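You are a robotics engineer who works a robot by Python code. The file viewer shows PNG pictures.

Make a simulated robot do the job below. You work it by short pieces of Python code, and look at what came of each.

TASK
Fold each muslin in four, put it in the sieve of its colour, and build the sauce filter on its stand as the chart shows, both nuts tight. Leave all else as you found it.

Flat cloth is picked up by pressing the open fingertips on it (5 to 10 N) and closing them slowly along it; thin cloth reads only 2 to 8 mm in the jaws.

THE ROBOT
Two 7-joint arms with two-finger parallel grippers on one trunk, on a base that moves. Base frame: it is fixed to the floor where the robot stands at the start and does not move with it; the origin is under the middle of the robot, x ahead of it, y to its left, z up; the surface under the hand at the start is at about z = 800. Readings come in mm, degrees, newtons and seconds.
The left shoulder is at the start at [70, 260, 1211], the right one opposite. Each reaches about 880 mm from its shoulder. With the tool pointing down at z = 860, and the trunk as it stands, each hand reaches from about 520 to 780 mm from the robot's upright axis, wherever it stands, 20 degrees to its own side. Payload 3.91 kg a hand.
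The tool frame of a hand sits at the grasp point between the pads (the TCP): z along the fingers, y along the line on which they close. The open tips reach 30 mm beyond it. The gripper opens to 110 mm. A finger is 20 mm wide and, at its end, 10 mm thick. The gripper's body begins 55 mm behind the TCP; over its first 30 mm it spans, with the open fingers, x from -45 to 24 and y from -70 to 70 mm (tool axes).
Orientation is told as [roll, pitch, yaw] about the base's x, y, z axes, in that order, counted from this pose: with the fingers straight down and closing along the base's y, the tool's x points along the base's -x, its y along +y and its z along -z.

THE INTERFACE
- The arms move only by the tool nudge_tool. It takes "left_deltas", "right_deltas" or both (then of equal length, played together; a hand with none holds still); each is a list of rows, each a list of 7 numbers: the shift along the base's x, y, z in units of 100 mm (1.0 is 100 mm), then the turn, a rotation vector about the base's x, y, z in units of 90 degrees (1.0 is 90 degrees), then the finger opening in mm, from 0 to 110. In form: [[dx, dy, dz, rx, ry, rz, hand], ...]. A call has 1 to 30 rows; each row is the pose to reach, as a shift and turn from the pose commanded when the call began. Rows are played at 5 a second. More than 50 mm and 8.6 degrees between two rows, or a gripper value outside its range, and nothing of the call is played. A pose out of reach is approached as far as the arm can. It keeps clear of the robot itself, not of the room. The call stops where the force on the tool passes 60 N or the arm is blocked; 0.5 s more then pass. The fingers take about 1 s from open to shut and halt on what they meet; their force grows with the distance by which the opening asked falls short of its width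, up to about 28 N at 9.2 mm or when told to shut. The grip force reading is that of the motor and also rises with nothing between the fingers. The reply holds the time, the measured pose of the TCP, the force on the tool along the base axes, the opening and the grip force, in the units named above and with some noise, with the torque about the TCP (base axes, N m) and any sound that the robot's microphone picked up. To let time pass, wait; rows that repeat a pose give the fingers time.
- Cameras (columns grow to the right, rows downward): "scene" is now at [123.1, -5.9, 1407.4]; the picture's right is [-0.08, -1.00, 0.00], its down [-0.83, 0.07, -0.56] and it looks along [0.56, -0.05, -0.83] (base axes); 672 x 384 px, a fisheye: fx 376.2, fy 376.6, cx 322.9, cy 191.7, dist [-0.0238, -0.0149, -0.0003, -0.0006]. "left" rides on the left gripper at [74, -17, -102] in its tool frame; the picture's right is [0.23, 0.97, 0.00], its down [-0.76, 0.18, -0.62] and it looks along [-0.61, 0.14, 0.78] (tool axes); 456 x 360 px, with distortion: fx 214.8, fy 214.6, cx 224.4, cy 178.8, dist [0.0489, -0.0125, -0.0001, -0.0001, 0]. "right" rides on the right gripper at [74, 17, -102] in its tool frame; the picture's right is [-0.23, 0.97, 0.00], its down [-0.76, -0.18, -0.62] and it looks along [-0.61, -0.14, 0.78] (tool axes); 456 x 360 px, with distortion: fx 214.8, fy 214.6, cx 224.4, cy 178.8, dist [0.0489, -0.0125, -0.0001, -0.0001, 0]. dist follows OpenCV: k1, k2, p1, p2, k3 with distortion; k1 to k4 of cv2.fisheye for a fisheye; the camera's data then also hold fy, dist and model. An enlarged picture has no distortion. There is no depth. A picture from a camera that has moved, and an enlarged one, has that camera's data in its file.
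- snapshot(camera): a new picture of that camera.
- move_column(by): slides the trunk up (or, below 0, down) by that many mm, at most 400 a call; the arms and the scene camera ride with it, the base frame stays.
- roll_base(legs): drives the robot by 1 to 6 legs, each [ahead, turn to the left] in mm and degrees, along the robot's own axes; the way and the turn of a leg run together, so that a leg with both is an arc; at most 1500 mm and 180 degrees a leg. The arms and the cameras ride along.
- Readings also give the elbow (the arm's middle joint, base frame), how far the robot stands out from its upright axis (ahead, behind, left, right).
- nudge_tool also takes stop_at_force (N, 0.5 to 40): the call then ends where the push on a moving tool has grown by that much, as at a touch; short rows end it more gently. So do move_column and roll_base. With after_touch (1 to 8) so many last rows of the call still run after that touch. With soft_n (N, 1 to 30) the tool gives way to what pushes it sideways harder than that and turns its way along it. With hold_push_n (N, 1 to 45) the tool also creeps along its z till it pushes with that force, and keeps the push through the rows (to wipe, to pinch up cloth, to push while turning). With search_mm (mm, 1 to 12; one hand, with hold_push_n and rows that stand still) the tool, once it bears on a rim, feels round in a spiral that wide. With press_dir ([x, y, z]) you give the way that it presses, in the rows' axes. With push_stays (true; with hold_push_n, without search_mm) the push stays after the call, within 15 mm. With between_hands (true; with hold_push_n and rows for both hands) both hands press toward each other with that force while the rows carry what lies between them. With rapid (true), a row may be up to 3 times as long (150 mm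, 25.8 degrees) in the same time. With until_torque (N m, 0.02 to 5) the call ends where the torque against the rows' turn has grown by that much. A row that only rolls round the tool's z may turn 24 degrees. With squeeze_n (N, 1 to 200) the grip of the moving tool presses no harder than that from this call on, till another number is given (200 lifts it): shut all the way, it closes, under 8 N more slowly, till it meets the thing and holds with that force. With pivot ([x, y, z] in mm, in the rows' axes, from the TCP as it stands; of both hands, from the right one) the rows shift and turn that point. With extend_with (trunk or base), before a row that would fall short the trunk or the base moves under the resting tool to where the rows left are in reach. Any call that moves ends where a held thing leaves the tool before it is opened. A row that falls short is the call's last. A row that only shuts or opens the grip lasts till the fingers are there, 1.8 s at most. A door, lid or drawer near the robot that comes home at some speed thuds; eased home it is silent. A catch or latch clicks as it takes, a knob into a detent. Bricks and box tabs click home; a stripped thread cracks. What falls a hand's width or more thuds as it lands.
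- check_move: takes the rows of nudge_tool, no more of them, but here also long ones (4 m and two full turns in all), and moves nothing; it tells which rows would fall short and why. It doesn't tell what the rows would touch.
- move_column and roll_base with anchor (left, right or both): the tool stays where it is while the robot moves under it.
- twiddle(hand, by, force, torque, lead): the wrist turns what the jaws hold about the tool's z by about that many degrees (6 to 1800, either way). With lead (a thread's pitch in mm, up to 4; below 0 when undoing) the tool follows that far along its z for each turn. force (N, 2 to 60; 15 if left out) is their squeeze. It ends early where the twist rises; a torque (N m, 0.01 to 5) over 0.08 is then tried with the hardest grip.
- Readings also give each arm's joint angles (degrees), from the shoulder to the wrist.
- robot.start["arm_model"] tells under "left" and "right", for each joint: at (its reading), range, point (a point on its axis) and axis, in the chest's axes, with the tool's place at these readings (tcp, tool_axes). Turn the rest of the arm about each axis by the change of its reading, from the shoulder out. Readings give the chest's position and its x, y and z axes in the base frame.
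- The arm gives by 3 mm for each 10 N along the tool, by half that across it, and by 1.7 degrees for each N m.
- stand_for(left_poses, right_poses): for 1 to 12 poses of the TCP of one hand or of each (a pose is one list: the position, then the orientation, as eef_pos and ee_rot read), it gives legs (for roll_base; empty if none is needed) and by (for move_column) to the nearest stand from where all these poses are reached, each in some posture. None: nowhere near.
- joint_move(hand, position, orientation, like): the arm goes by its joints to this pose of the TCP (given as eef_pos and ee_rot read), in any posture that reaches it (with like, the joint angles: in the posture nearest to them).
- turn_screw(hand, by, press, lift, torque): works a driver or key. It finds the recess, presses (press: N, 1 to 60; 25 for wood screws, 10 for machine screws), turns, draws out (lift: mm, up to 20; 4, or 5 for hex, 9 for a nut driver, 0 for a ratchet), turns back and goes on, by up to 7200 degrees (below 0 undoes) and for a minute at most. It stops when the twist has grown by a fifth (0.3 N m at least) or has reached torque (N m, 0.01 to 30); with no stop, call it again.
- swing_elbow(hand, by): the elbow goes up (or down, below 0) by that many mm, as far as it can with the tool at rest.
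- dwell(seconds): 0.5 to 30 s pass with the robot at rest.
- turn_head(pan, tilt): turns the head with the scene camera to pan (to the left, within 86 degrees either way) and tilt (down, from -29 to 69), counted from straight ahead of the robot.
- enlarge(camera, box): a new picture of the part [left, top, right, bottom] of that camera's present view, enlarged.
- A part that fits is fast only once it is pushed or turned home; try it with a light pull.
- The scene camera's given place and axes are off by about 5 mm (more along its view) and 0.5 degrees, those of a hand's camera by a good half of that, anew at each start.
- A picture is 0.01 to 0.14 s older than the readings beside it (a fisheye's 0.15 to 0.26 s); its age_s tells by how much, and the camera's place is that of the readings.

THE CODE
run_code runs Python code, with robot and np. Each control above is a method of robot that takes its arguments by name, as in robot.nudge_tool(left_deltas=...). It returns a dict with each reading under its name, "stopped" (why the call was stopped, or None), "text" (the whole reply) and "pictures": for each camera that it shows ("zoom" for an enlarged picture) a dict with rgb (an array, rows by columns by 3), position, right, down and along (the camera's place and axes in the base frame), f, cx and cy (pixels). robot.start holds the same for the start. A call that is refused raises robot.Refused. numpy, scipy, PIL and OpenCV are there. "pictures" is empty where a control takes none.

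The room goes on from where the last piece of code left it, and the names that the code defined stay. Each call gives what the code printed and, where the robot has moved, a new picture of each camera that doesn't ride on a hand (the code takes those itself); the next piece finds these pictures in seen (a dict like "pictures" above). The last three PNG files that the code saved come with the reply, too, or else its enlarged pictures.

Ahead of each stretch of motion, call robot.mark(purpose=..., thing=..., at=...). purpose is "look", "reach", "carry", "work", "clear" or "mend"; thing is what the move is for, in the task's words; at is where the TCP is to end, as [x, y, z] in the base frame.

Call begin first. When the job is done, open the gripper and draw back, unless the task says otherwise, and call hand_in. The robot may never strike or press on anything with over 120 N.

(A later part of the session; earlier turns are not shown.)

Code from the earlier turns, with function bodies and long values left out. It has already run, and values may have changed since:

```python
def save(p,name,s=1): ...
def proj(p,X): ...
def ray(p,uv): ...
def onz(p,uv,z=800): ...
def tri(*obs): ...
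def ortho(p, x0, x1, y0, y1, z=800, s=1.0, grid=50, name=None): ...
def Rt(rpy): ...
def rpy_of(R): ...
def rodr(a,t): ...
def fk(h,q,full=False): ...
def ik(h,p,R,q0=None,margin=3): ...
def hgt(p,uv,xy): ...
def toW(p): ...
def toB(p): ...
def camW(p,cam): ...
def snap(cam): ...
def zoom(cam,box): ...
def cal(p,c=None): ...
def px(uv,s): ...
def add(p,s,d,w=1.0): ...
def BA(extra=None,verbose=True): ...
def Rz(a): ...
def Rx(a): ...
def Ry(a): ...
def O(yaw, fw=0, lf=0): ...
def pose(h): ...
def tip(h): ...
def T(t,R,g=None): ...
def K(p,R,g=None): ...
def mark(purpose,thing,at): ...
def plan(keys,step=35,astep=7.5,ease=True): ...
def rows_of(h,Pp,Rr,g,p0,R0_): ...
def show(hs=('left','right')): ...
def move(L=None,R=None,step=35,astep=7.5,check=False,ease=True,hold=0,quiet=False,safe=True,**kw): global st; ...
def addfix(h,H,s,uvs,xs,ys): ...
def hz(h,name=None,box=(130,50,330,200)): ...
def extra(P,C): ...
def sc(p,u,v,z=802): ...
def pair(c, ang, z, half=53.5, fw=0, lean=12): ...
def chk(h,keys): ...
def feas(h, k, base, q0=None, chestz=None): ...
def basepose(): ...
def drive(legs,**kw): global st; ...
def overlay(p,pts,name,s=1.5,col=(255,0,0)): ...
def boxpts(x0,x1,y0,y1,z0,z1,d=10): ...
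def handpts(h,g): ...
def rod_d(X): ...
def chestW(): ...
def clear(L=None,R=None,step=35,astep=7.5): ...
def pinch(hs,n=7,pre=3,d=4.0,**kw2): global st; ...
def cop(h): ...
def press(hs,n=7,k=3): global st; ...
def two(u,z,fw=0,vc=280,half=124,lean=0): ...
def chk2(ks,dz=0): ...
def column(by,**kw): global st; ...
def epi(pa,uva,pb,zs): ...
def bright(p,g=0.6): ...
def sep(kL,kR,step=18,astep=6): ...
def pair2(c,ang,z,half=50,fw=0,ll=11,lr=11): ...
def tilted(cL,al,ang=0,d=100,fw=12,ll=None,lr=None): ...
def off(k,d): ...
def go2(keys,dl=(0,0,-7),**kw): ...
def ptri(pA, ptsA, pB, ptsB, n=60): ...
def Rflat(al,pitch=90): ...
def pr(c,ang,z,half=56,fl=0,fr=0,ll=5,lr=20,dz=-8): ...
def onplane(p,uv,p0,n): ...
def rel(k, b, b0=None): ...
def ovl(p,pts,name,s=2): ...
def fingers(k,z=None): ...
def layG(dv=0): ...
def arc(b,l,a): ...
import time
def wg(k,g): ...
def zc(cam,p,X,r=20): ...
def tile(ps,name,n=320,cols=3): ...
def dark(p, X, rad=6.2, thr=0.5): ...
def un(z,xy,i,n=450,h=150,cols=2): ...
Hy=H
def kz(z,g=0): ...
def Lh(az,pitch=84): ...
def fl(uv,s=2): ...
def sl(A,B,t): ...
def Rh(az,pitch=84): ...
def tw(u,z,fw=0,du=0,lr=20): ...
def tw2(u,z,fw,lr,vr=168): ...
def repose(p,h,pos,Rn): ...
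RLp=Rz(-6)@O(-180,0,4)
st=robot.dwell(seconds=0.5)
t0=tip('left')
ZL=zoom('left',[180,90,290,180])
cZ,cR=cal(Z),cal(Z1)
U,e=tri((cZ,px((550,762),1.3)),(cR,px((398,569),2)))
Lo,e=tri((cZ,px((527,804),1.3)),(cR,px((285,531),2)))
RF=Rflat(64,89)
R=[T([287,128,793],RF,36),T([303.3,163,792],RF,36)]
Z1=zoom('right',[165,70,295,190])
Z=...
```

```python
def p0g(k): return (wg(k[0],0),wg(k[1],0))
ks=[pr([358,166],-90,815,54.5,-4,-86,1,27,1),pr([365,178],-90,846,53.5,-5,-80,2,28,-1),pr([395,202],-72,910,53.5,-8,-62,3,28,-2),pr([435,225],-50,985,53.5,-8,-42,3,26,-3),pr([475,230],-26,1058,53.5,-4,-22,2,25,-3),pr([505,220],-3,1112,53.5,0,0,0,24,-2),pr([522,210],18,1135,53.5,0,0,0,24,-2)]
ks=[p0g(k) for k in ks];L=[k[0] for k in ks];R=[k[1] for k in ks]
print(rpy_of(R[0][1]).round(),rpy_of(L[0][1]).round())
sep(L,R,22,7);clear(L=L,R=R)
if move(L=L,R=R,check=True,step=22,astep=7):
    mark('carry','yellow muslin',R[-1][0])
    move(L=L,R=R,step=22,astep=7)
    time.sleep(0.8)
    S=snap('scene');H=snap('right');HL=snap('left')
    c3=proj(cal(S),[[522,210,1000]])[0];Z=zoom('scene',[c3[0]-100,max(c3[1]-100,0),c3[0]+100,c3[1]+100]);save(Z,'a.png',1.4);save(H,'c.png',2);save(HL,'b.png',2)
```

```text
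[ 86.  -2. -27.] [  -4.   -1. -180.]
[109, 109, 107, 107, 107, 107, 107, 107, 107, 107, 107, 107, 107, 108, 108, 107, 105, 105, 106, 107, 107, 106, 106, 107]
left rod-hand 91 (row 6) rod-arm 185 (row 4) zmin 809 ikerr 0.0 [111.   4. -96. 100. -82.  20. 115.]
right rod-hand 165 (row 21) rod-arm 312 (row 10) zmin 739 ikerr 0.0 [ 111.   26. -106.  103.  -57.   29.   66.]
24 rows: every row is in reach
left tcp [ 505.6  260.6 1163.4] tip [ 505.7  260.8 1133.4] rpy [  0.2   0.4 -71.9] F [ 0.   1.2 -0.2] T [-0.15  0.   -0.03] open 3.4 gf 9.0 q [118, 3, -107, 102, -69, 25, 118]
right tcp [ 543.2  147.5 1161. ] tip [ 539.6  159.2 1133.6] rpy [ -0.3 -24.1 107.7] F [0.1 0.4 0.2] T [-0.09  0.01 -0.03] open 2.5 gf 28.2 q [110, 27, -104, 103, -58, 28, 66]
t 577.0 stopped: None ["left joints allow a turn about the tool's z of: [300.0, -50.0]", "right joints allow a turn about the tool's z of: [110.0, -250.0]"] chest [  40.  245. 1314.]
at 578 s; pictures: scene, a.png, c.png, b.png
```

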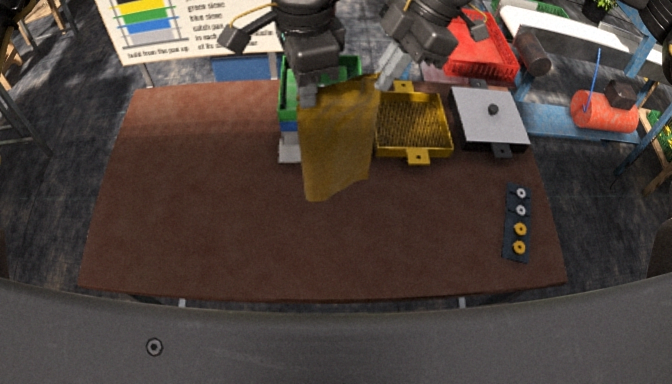

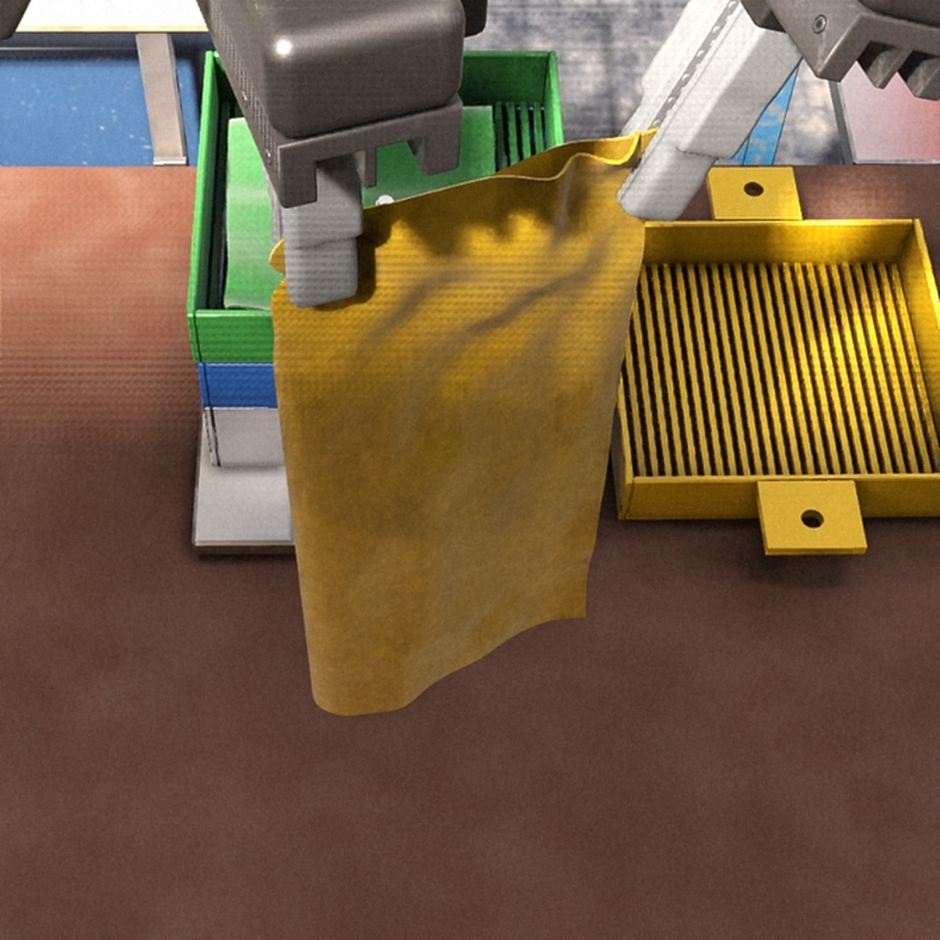

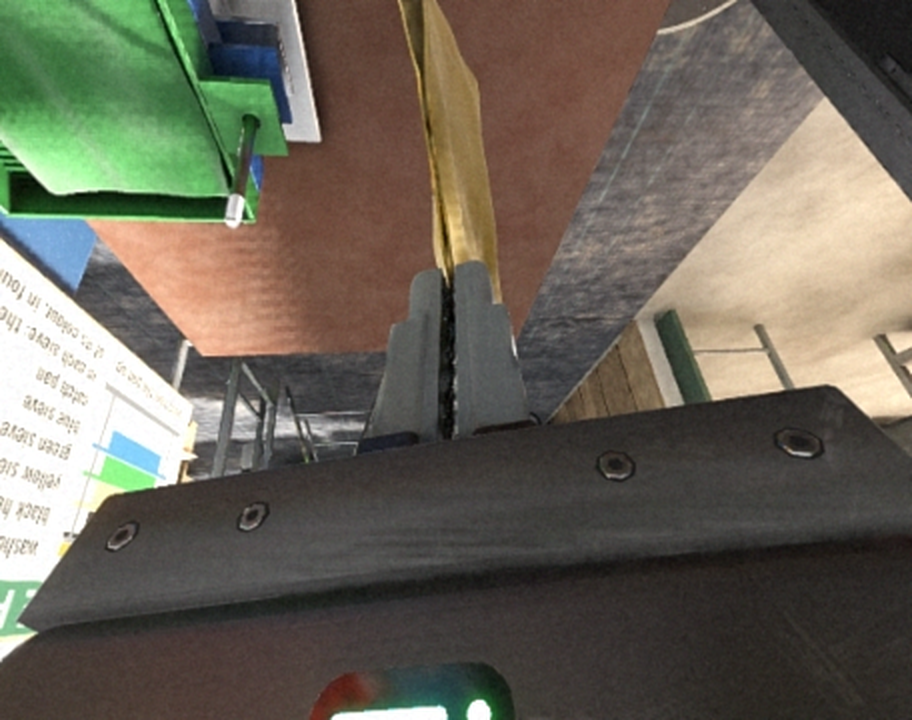

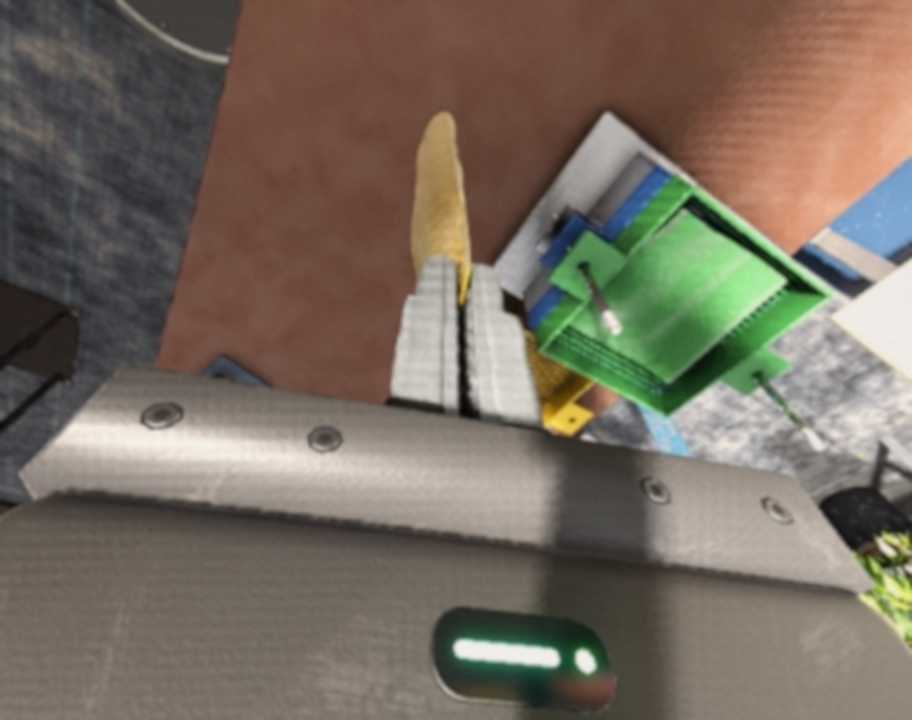

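```python
cZ=cal(Z)
print('fold bottom',tri((cZ,px((316,705),1.4)),(cal(HL),px((445,112),2))))
n=Rz(18)[:,0];pc=(tip('left')+tip('right'))/2;print(pc)
for uv in [(316,705),(360,714),(480,660),(585,617)]:
    X=onplane(cZ,px(uv,1.4),pc,n);print(uv,X.round(1),(Rz(-18)@(X-pc)).round(1))
for uv in [(812,518),(753,189),(632,478),(918,220)]: print(uv,onz(cZ,px(uv,1.4),834.5).round(1))
print('Hy',onz(cal(Hy),px((632,291),2),834.5))
print(arc(basepose(),129,-19.3))
mark('carry','yellow muslin',[607,-25,1162])
drive([[129,-19.3]])
time.sleep(1.0);show()
S=snap('scene');H=snap('right');HL=snap('left')
c3=proj(cal(S),[[680,25,920]])[0];Z=zoom('scene',[c3[0]-100,max(c3[1]-100,0),c3[0]+100,c3[1]+100]);save(Z,'a.png',1.4);save(H,'c.png',2);save(HL,'b.png',2)
```

```text
fold bottom (array([494.6, 269.1, 881.9]), [0.0, 0.0])
[ 522.65683847  209.9891739  1133.50813196]
(316, 705) [503.2 269.8 866.4] [  -0.    62.8 -267.1]
(360, 714) [509.6 250.3 846.1] [   0.    42.4 -287.4]
(480, 660) [527.5 195.2 864.1] [   0.   -15.5 -269.5]
(585, 617) [543.  147.4 875.7] [   0.   -65.8 -257.9]
(812, 518) [626.6  22.8 834.5]
(753, 189) [857.9  24.6 834.5]
(632, 478) [652.2 111.4 834.5]
(918, 220) [832.7 -66.1 834.5]
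Hy [628.65060777  23.86278843 834.5       ]
[167.24236821 221.2787892  -19.8       ]
base [169.4 223.  -19.8] None
left tcp [ 612.2   82.4 1162.2] tip [ 612.2   82.6 1132.2] rpy [  0.1   0.4 -91.2] F [ 0.4  0.6 -0.2] T [-0.08  0.05 -0.01] open 3.4 gf 9.1 q [118, 3, -107, 102, -69, 25, 118]
right tcp [ 610.4  -37.5 1160.2] tip [ 610.8  -25.2 1132.8] rpy [ -0.2 -24.2  88.4] F [-0.1  0.4  0. ] T [-0.07 -0.02  0.01] open 2.5 gf 28.4 q [110, 27, -104, 103, -58, 28, 66]
t 579.8 stopped: None [] chest [ 168.  221. 1314.]
at 581 s; pictures: scene, a.png, c.png, b.png
```

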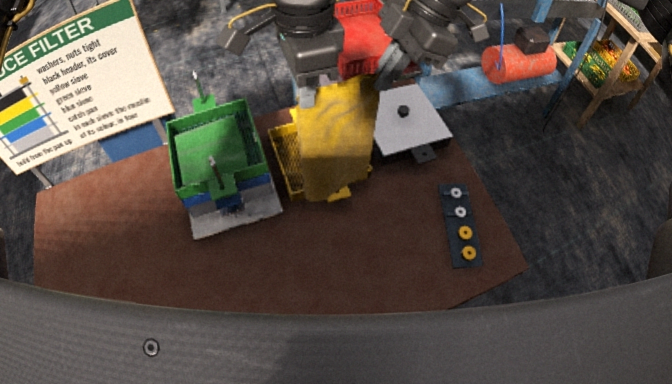

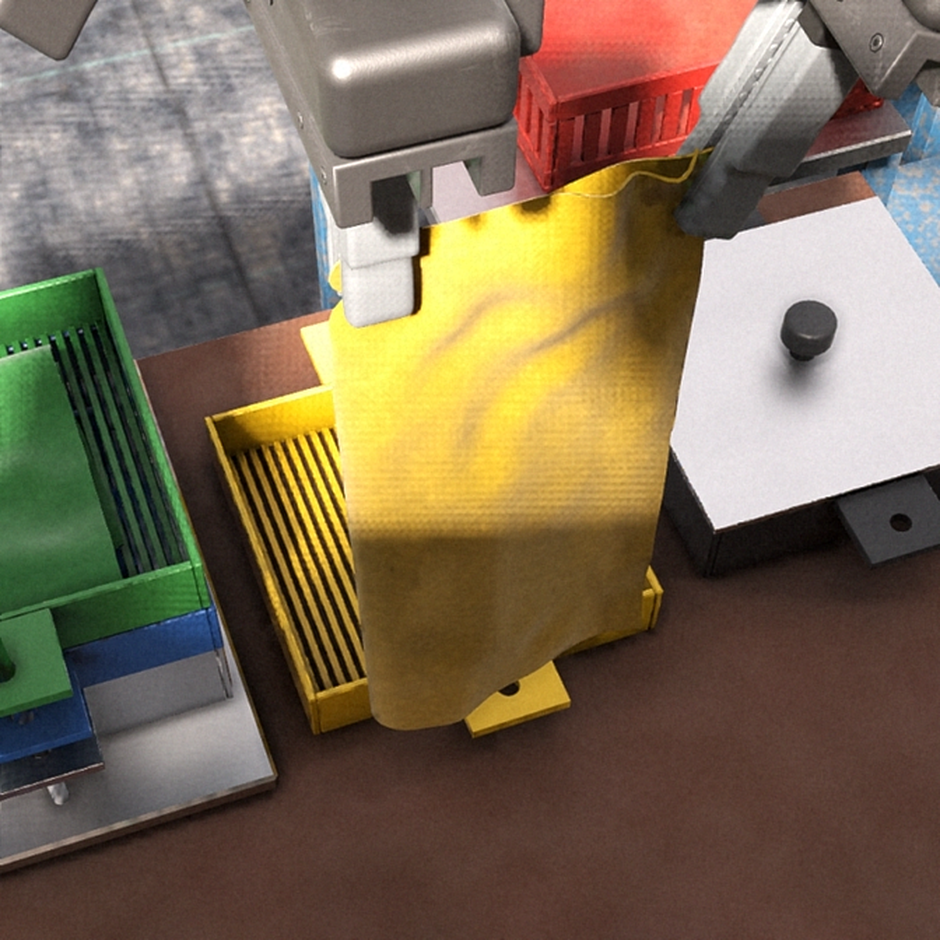

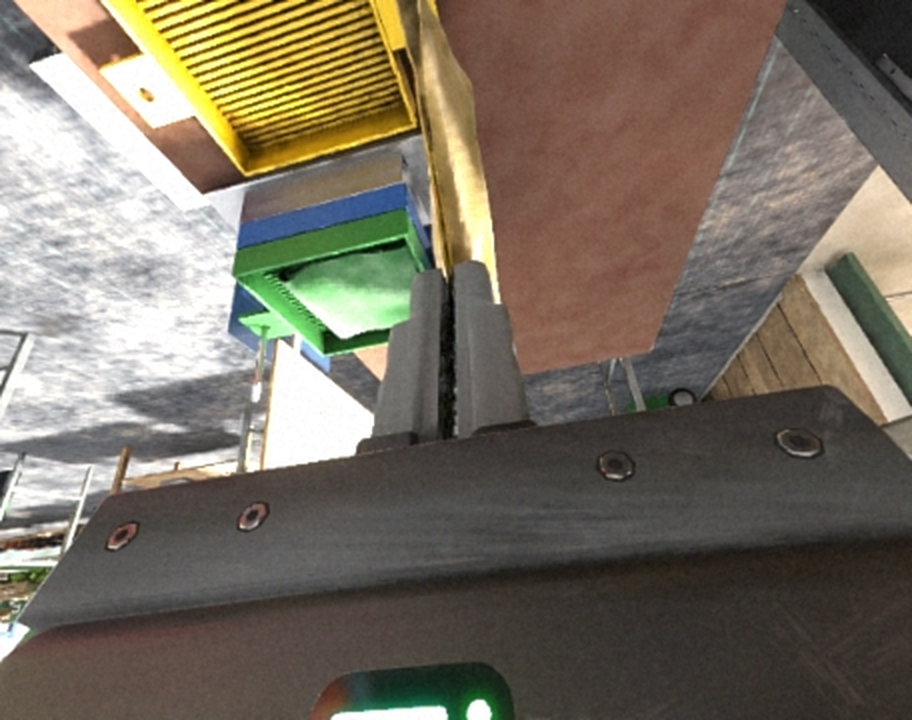

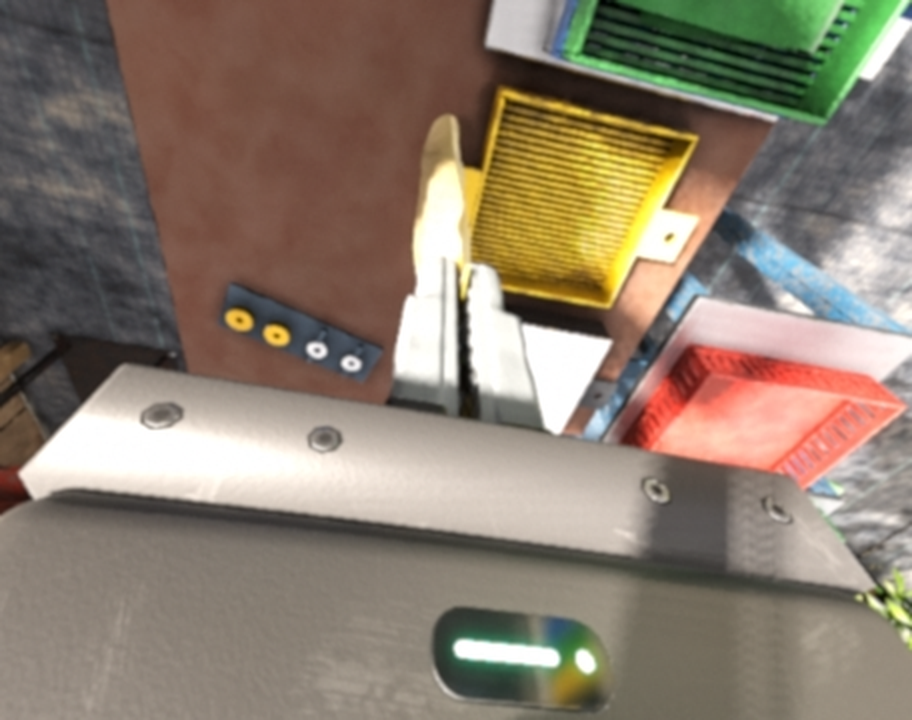

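```python
cZ,cH,cL=cal(Z),cal(H),cal(HL)
print('near left',tri((cZ,px((308,695),1.4)),(cL,px((498,87),2)),(cH,px((417,124),2))))
print('far left',tri((cZ,px((206,418),1.4)),(cL,px((699,135),2)),(cH,px((246,177),2))))
print('rear hole',tri((cL,px((669,237),2)),(cH,px((147,94),2))))
print('near right',onz(cZ,px((662,590),1.4),834.5),'far right',onz(cL,px((609,308),2),834.5))
print('green near right',tri((cZ,px((203,563),1.4)),(cH,px((410,232),2))))
print('strip',tri((cZ,px((374,718),1.4)),(cL,px((448,115),2))))
for uv in [(374,718),(410,730),(500,690),(604,634),(645,590)]: print(uv,onplane(cZ,px(uv,1.4),[607,0,0],[1,0,0]).round(1))
def boxd(X,b):
    lo,hi=np.array(b[::2]),np.array(b[1::2]);return np.linalg.norm(np.maximum(np.maximum(lo-X,X-hi),0),axis=1).min()
BX={'stack':[675,859,145,330,801,930],'lugs':[620,914,205,269,850,930],'header':[669,854,-288,-104,801,841],'knob':[747,775,-209,-181,841,868]}
def bclear(h,k,g=16):
    X=handpts(h,g)@k[1].T+k[0];return {n:round(boxd(X,b)) for n,b in BX.items()}|{'rod':round(rod_d(X))}
for ll in (0,-6,-10):
    k=pr([725,22],0,821,53.5,8,8,ll,26,-2);print(ll,bclear('left',k[0]),bclear('right',k[1]),chk2([pr([690,22],0,1060,53.5,0,0,ll,26,-2),pr([808,22],0,925,53.5,14,14,ll,26,-2),k]))
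```

```text
near left (array([648.8, 113.6, 835.5]), [3.8, 4.4, 2.5])
far left (array([831.2, 115. , 836. ]), [0.5, 1.0, 0.6])
rear hole (array([855.5,  24. , 835.4]), [0.7, 0.7])
near right [651.85915296 -68.44286137 834.5       ] far right [832.6987661  -68.80272954 834.5       ]
green near right (array([673.8, 146.2, 931.2]), [1.5, 1.5])
strip (array([606. ,  94.3, 881.4]), [0.6, 0.6])
(374, 718) [607.   94.7 879.5]
(410, 730) [607.   78.3 858.4]
(500, 690) [607.   35.1 869.3]
(604, 634) [607.  -13.7 890.7]
(645, 590) [607.  -30.5 917.5]
0 {'stack': 0, 'lugs': 32, 'header': 144, 'knob': 212, 'rod': 61} {'stack': 168, 'lugs': 229, 'header': 30, 'knob': 28, 'rod': 261} every row is in reach
-6 {'stack': 2, 'lugs': 44, 'header': 133, 'knob': 203, 'rod': 74} {'stack': 168, 'lugs': 229, 'header': 30, 'knob': 28, 'rod': 261} every row is in reach
-10 {'stack': 8, 'lugs': 53, 'header': 127, 'knob': 197, 'rod': 82} {'stack': 168, 'lugs': 229, 'header': 30, 'knob': 28, 'rod': 261} every row is in reach
at 581 s; pictures: scene
```

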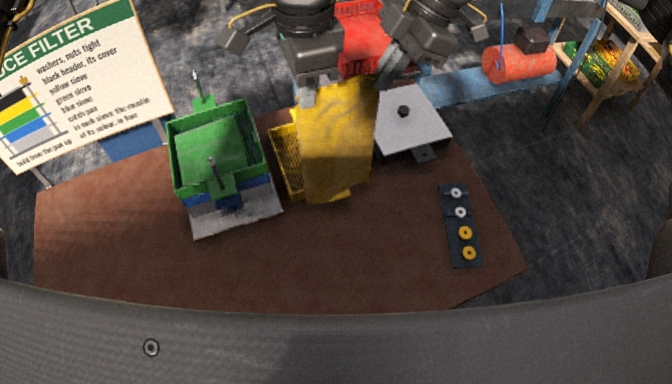

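```python
def py(u,z,f=0,ll=-4,ang=0,v=20): return p0g(pr([u,v],ang,z,53.5,f,f,ll,26,-1))
ks=[py(655,1125,0,-1,v=24),py(688,1108,0,-2)]
mark('carry','yellow muslin',ks[-1][1][0])
move(L=[k[0] for k in ks],R=[k[1] for k in ks],step=11,astep=5,quiet=True)
k=py(688,1068,0,-3)
time.sleep(1.0)
S=snap('scene');H=snap('right');HL=snap('left')
c3=proj(cal(S),[[715,25,880]])[0];Z=zoom('scene',[c3[0]-80,max(c3[1]-80,0),c3[0]+80,c3[1]+80]);save(Z,'a.png',1.4);save(H,'c.png',2);save(HL,'b.png',2);show()
```

```text
left tcp [ 686.7   74.3 1137.7] tip [ 686.8   75.3 1107.7] rpy [  0.2   2.  -90.1] F [0.3 0.9 0.1] T [-0.11  0.05  0.  ] open 3.4 gf 9.1 q [115, 0, -115, 85, -70, 27, 103]
right tcp [ 686.8  -45.2 1136.1] tip [ 686.9  -32.2 1109. ] rpy [ -0.2 -25.6  90. ] F [-0.   0.4  0.2] T [-0.06 -0.01  0.03] open 2.5 gf 27.8 q [107, 18, -109, 80, -58, 36, 52]
t 583.5 stopped: None ["left joints allow a turn about the tool's z of: [290.0, -70.0]", "right joints allow a turn about the tool's z of: [130.0, -250.0]"] chest [ 167.  222. 1314.]
at 585 s; pictures: scene, a.png, c.png, b.png
```

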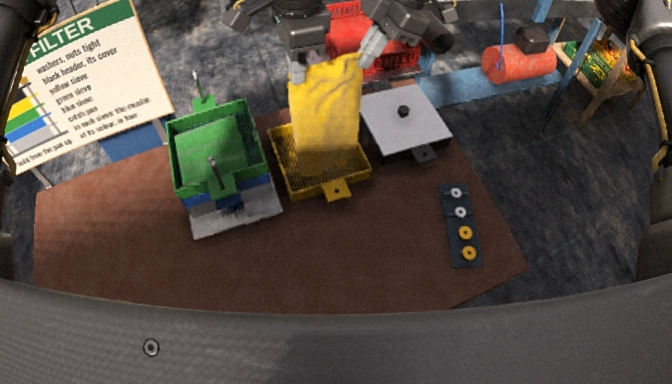

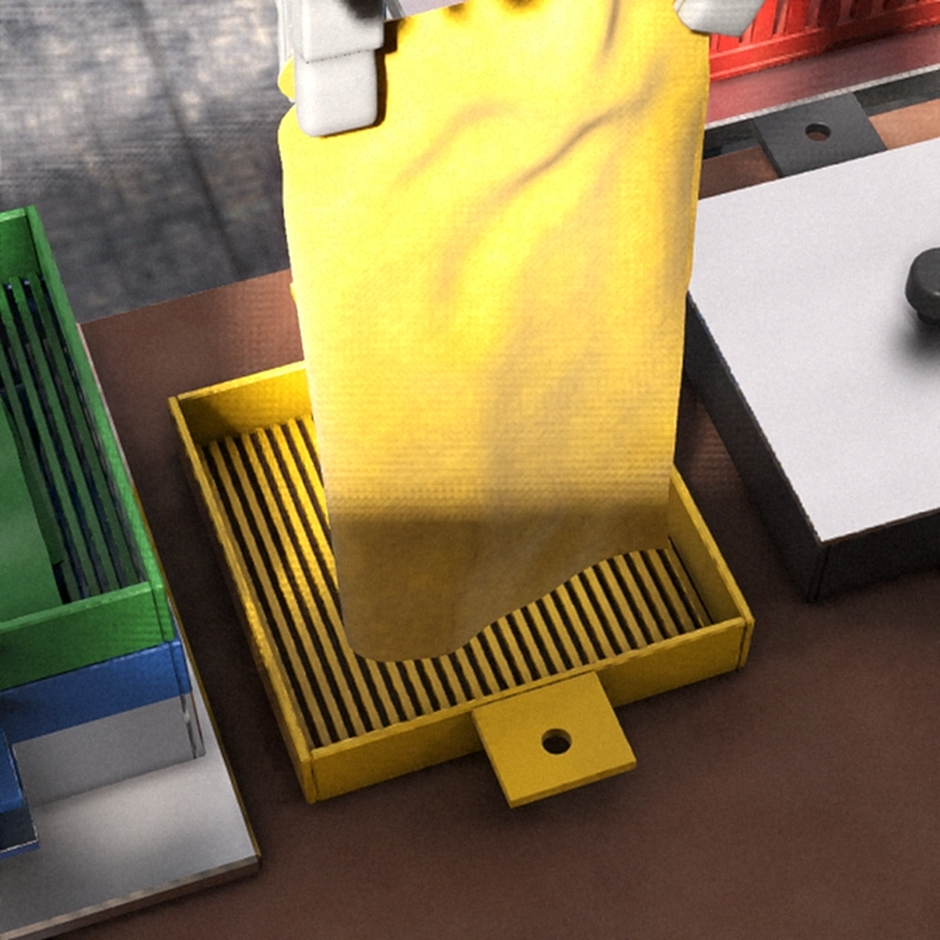

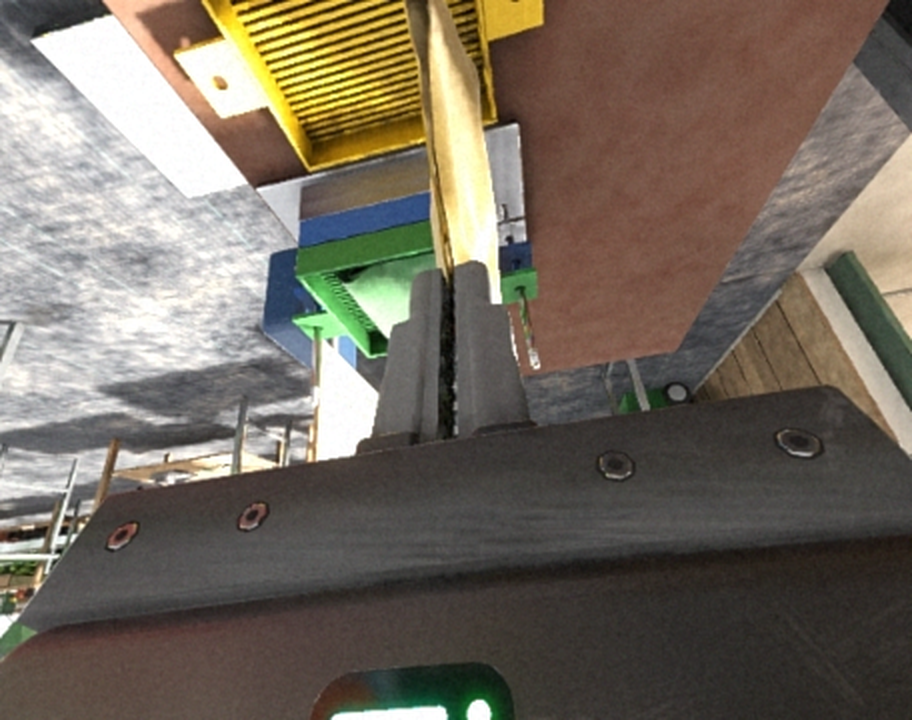

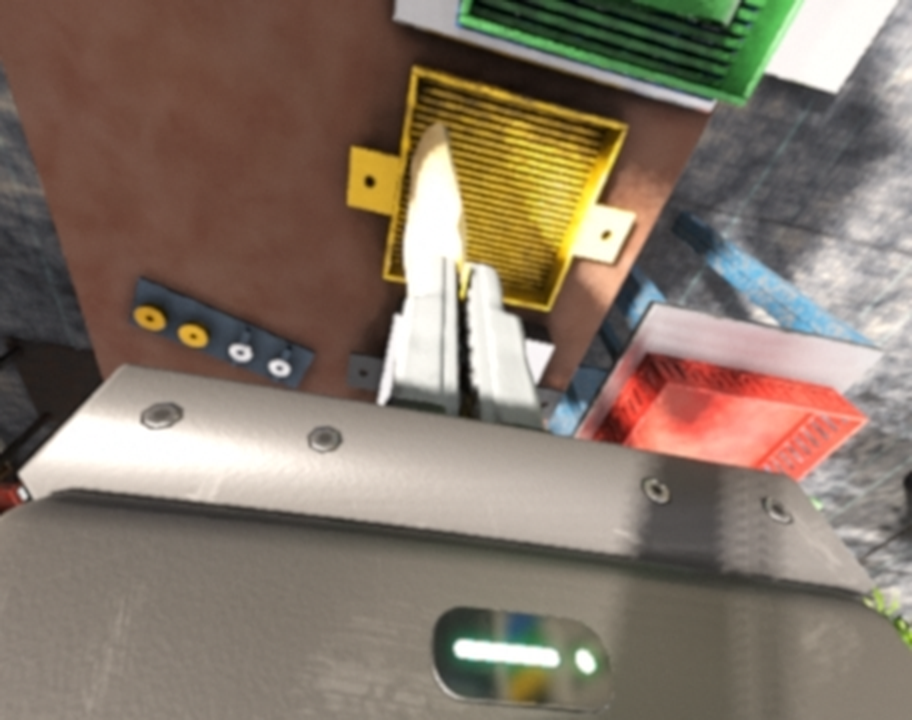

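```python
cZ=cal(Z)
b=np.array([onz(cZ,px(uv,1.4),857) for uv in [(347,645),(400,662),(470,645),(560,582),(668,533)]]);print(b.round(1))
print(tri((cZ,px((347,645),1.4)),(cal(HL),px((440,122),2))))
du=max(0,668-b[:,0].min());print(du)
u0=688+du
ks=[py(u0+1,1085,0,-3),py(u0-2,1060,0,-3),py(u0+6,1046,3,-4),py(u0+30,1020,8,-5),py(752,988,12,-6),py(782,953,14,-7),py(803,924,15,-8)]
L=[k[0] for k in ks];R=[k[1] for k in ks]
clear(L=L,R=R);print([bclear('left',k,4)['stack'] for k in L])
if move(L=L,R=R,check=True,step=11,astep=5):
    mark('work','yellow muslin',R[-1][0])
    move(L=L,R=R,step=11,astep=5)
    time.sleep(0.6)
    S=snap('scene');H=snap('right');HL=snap('left')
    Z=zoom('scene',[c3[0]-70,max(c3[1]-65,0),c3[0]+70,c3[1]+75]);save(Z,'a.png',1.4);save(H,'c.png',2);save(HL,'b.png',2)
```

```text
[[679.   86.6 857. ]
 [665.4  70.5 857. ]
 [663.7  43.8 857. ]
 [678.8   2.4 857. ]
 [686.1 -44.5 857. ]]
(array([676.6,  86.7, 861. ]), [0.5, 0.5])
4.295203512290982
left rod-hand 102 (row 5) rod-arm 201 (row 7) zmin 919 ikerr 0.0 [  94.  -13. -136.   54.  -60.   14.   93.]
right rod-hand 263 (row 2) rod-arm 332 (row 7) zmin 917 ikerr 0.0 [  85.    4. -119.   47.  -36.   31.   35.]
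[166, 143, 130, 108, 83, 65, 62]
22 rows: every row is in reach
left tcp [796.3  69.6 952.1] tip [803.9  73.6 923.4] rpy [ 14.9   7.4 -88.1] F [ 0.6  0.8 -0.3] T [-0.11  0.07 -0.03] open 3.4 gf 8.9 q [90, -11, -126, 50, -67, 7, 86]
right tcp [796.7 -45.8 949.7] tip [803.6 -32.5 923.7] rpy [-16.5 -25.5  97.3] F [0.  0.9 0.7] T [-0.14  0.06 -0.02] open 2.5 gf 27.8 q [85, 4, -119, 46, -37, 31, 35]
t 589.5 stopped: None ["left joints allow a turn about the tool's z of: [270.0, -100.0]", "right joints allow a turn about the tool's z of: [180.0, -230.0]"] chest [ 167.  223. 1314.]
at 590 s; pictures: scene, a.png, c.png, b.png
```

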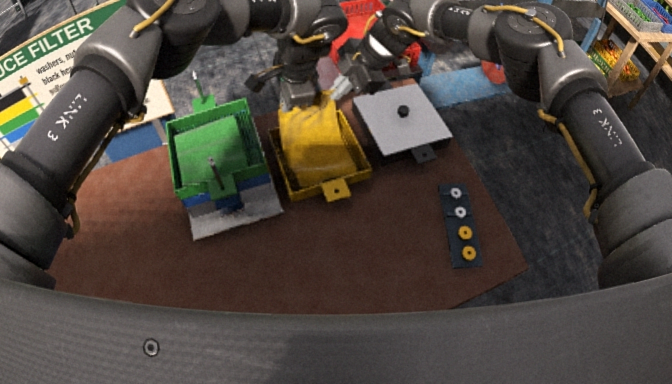

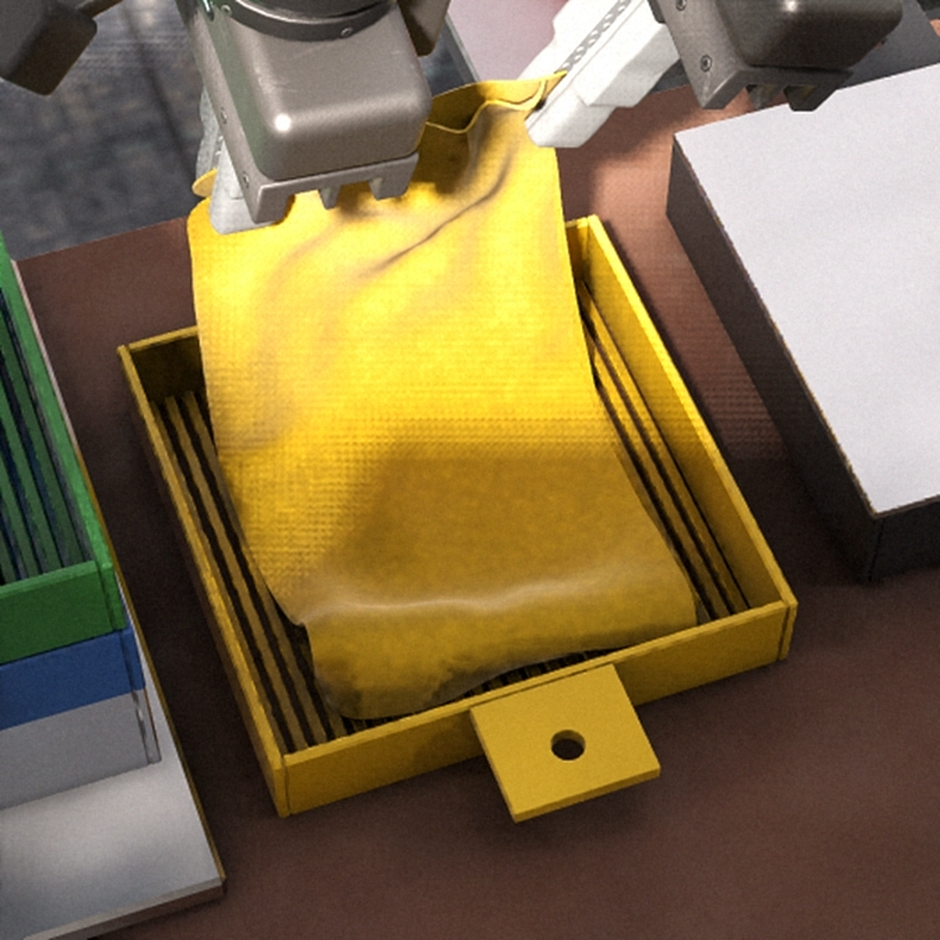

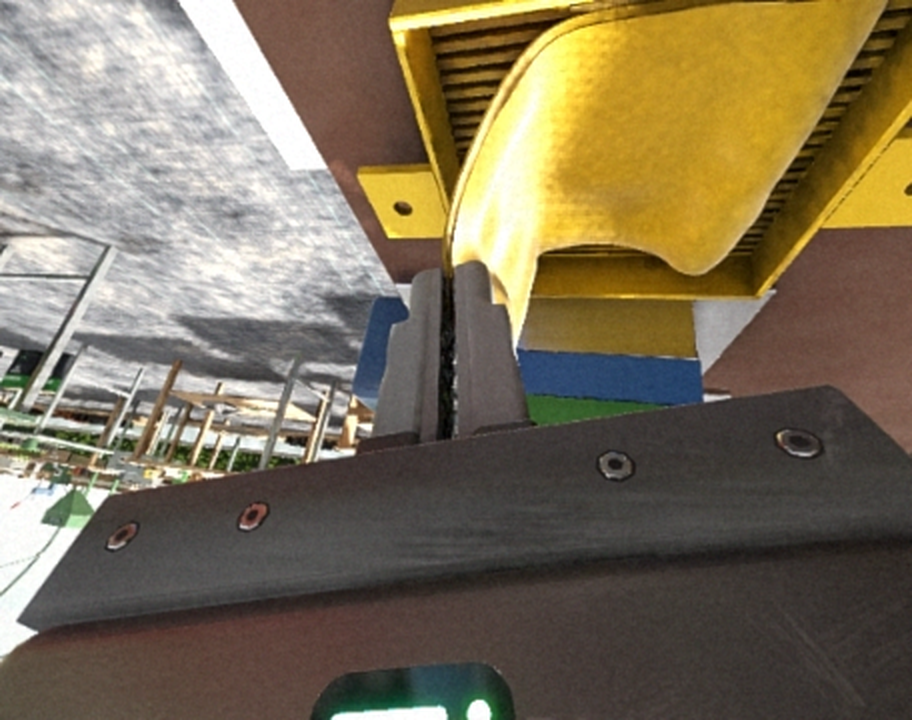

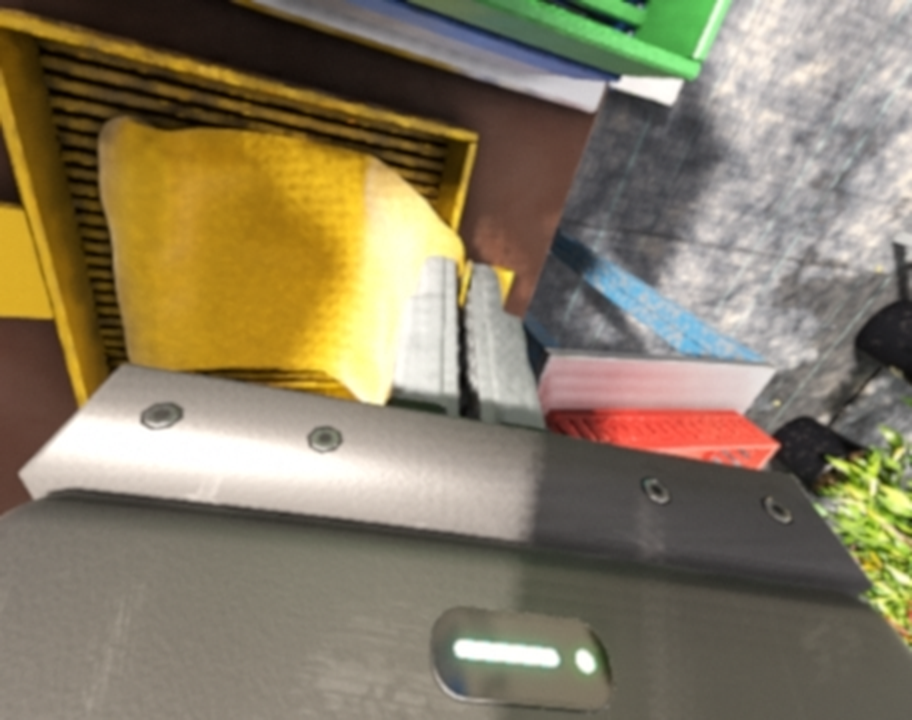

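```python
ZL=zoom('left',[25,35,125,115]);save(ZL,'b.png',2)
Z1=zoom('right',[300,0,456,150]);save(Z1,'c.png',2)
c4=proj(cal(S),[[680,25,815]])[0];Z2=zoom('scene',[c4[0]-45,c4[1]-45,c4[0]+45,c4[1]+45]);save(Z2,'a.png',1.3)
```

```text
at 590 s; pictures: b.png, c.png, a.png
```

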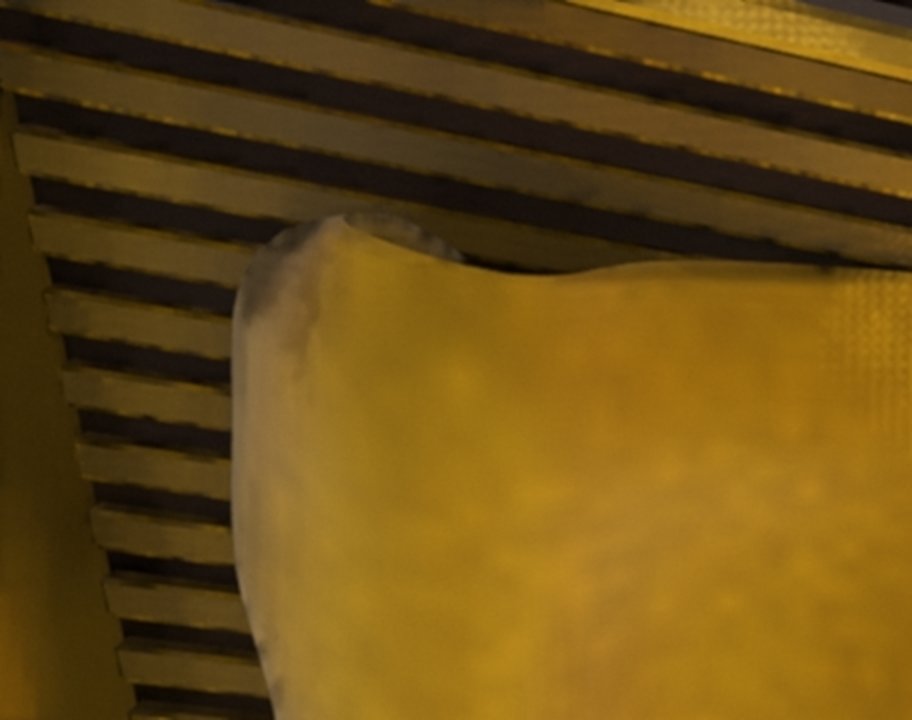

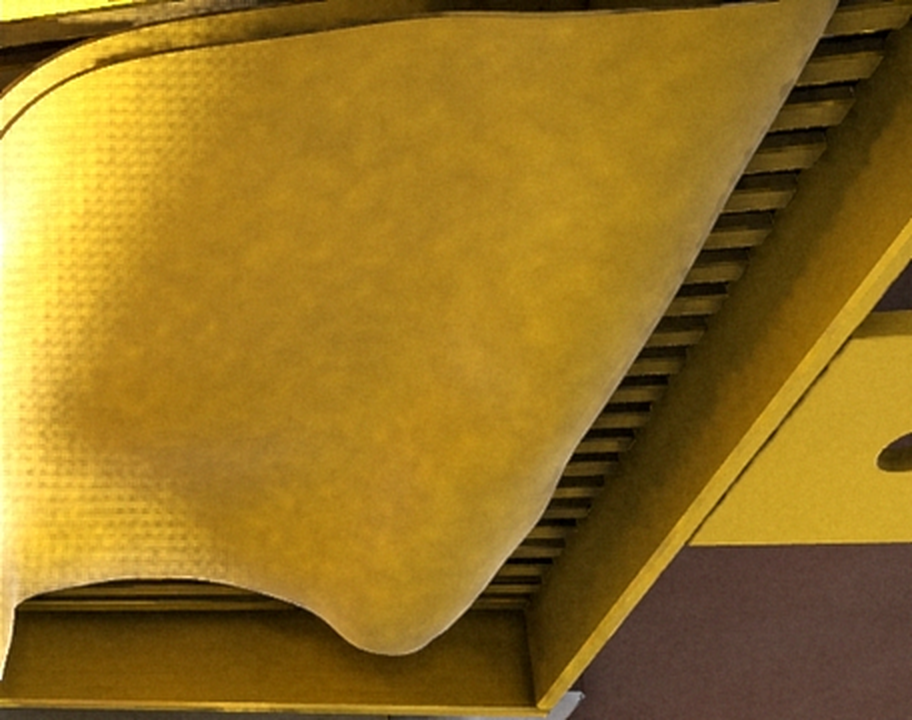

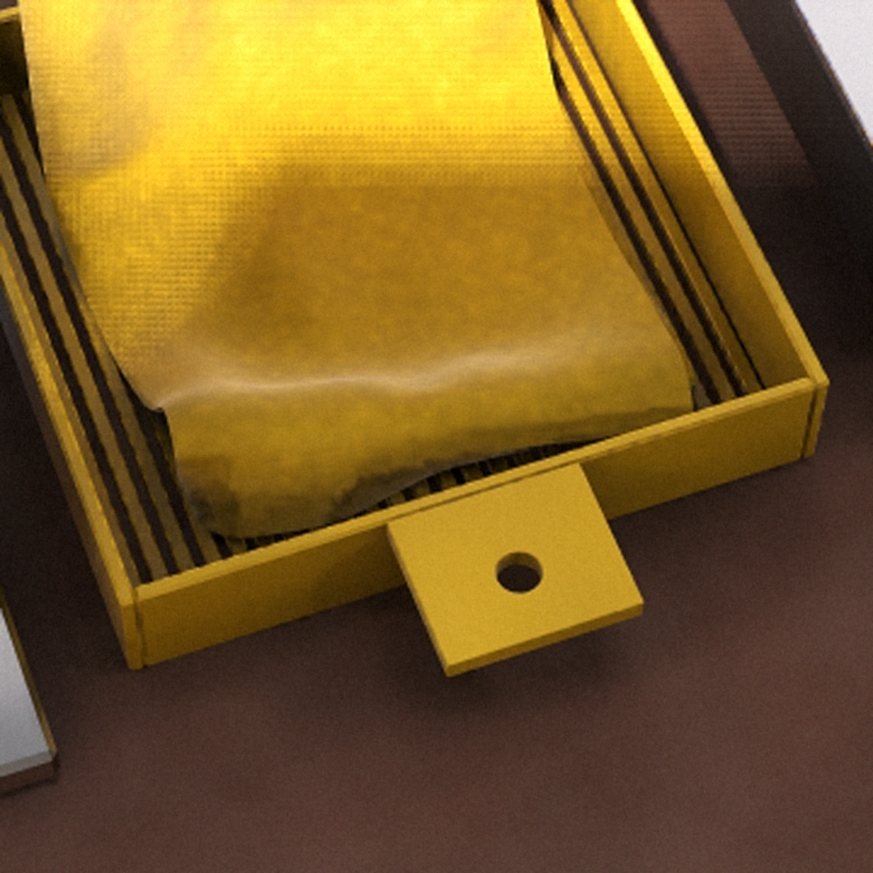

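```python
ks=[py(778,965,13,-7),py(745,1010,9,-5),py(712,1048,4,-4),py(691,1066,0,-3),py(681,1066,0,-3)]
L=[k[0] for k in ks];R=[k[1] for k in ks]
mark('mend','yellow muslin',R[-1][0])
move(L=L,R=R,step=12,astep=5)
time.sleep(1.5)
S=snap('scene');H=snap('right');HL=snap('left')
Z=zoom('scene',[c3[0]-70,max(c3[1]-65,0),c3[0]+70,c3[1]+75]);save(Z,'a.png',1.4);ZL=zoom('left',[160,20,290,150]);save(ZL,'b.png',2);Z1=zoom('right',[160,0,290,130]);save(Z1,'c.png',2)
```

```text
left tcp [ 681.1   71.6 1094.2] tip [ 681.1   73.4 1064.3] rpy [ -0.1   3.4 -89.9] F [ 1.   0.8 -0.3] T [-0.1   0.11 -0.01] open 3.4 gf 9.4 q [111, -2, -116, 84, -68, 24, 105]
right tcp [ 681.1  -48.2 1092.8] tip [ 681.2  -35.1 1065.8] rpy [ -0.  -25.9  89.9] F [0.2 0.5 0.6] T [-0.11  0.01  0.01] open 2.5 gf 27.9 q [103, 18, -111, 81, -55, 32, 51]
t 593.4 stopped: None ["left joints allow a turn about the tool's z of: [290.0, -70.0]", "right joints allow a turn about the tool's z of: [130.0, -240.0]"] chest [ 167.  222. 1314.]
at 595 s; pictures: scene, a.png, b.png, c.png
```

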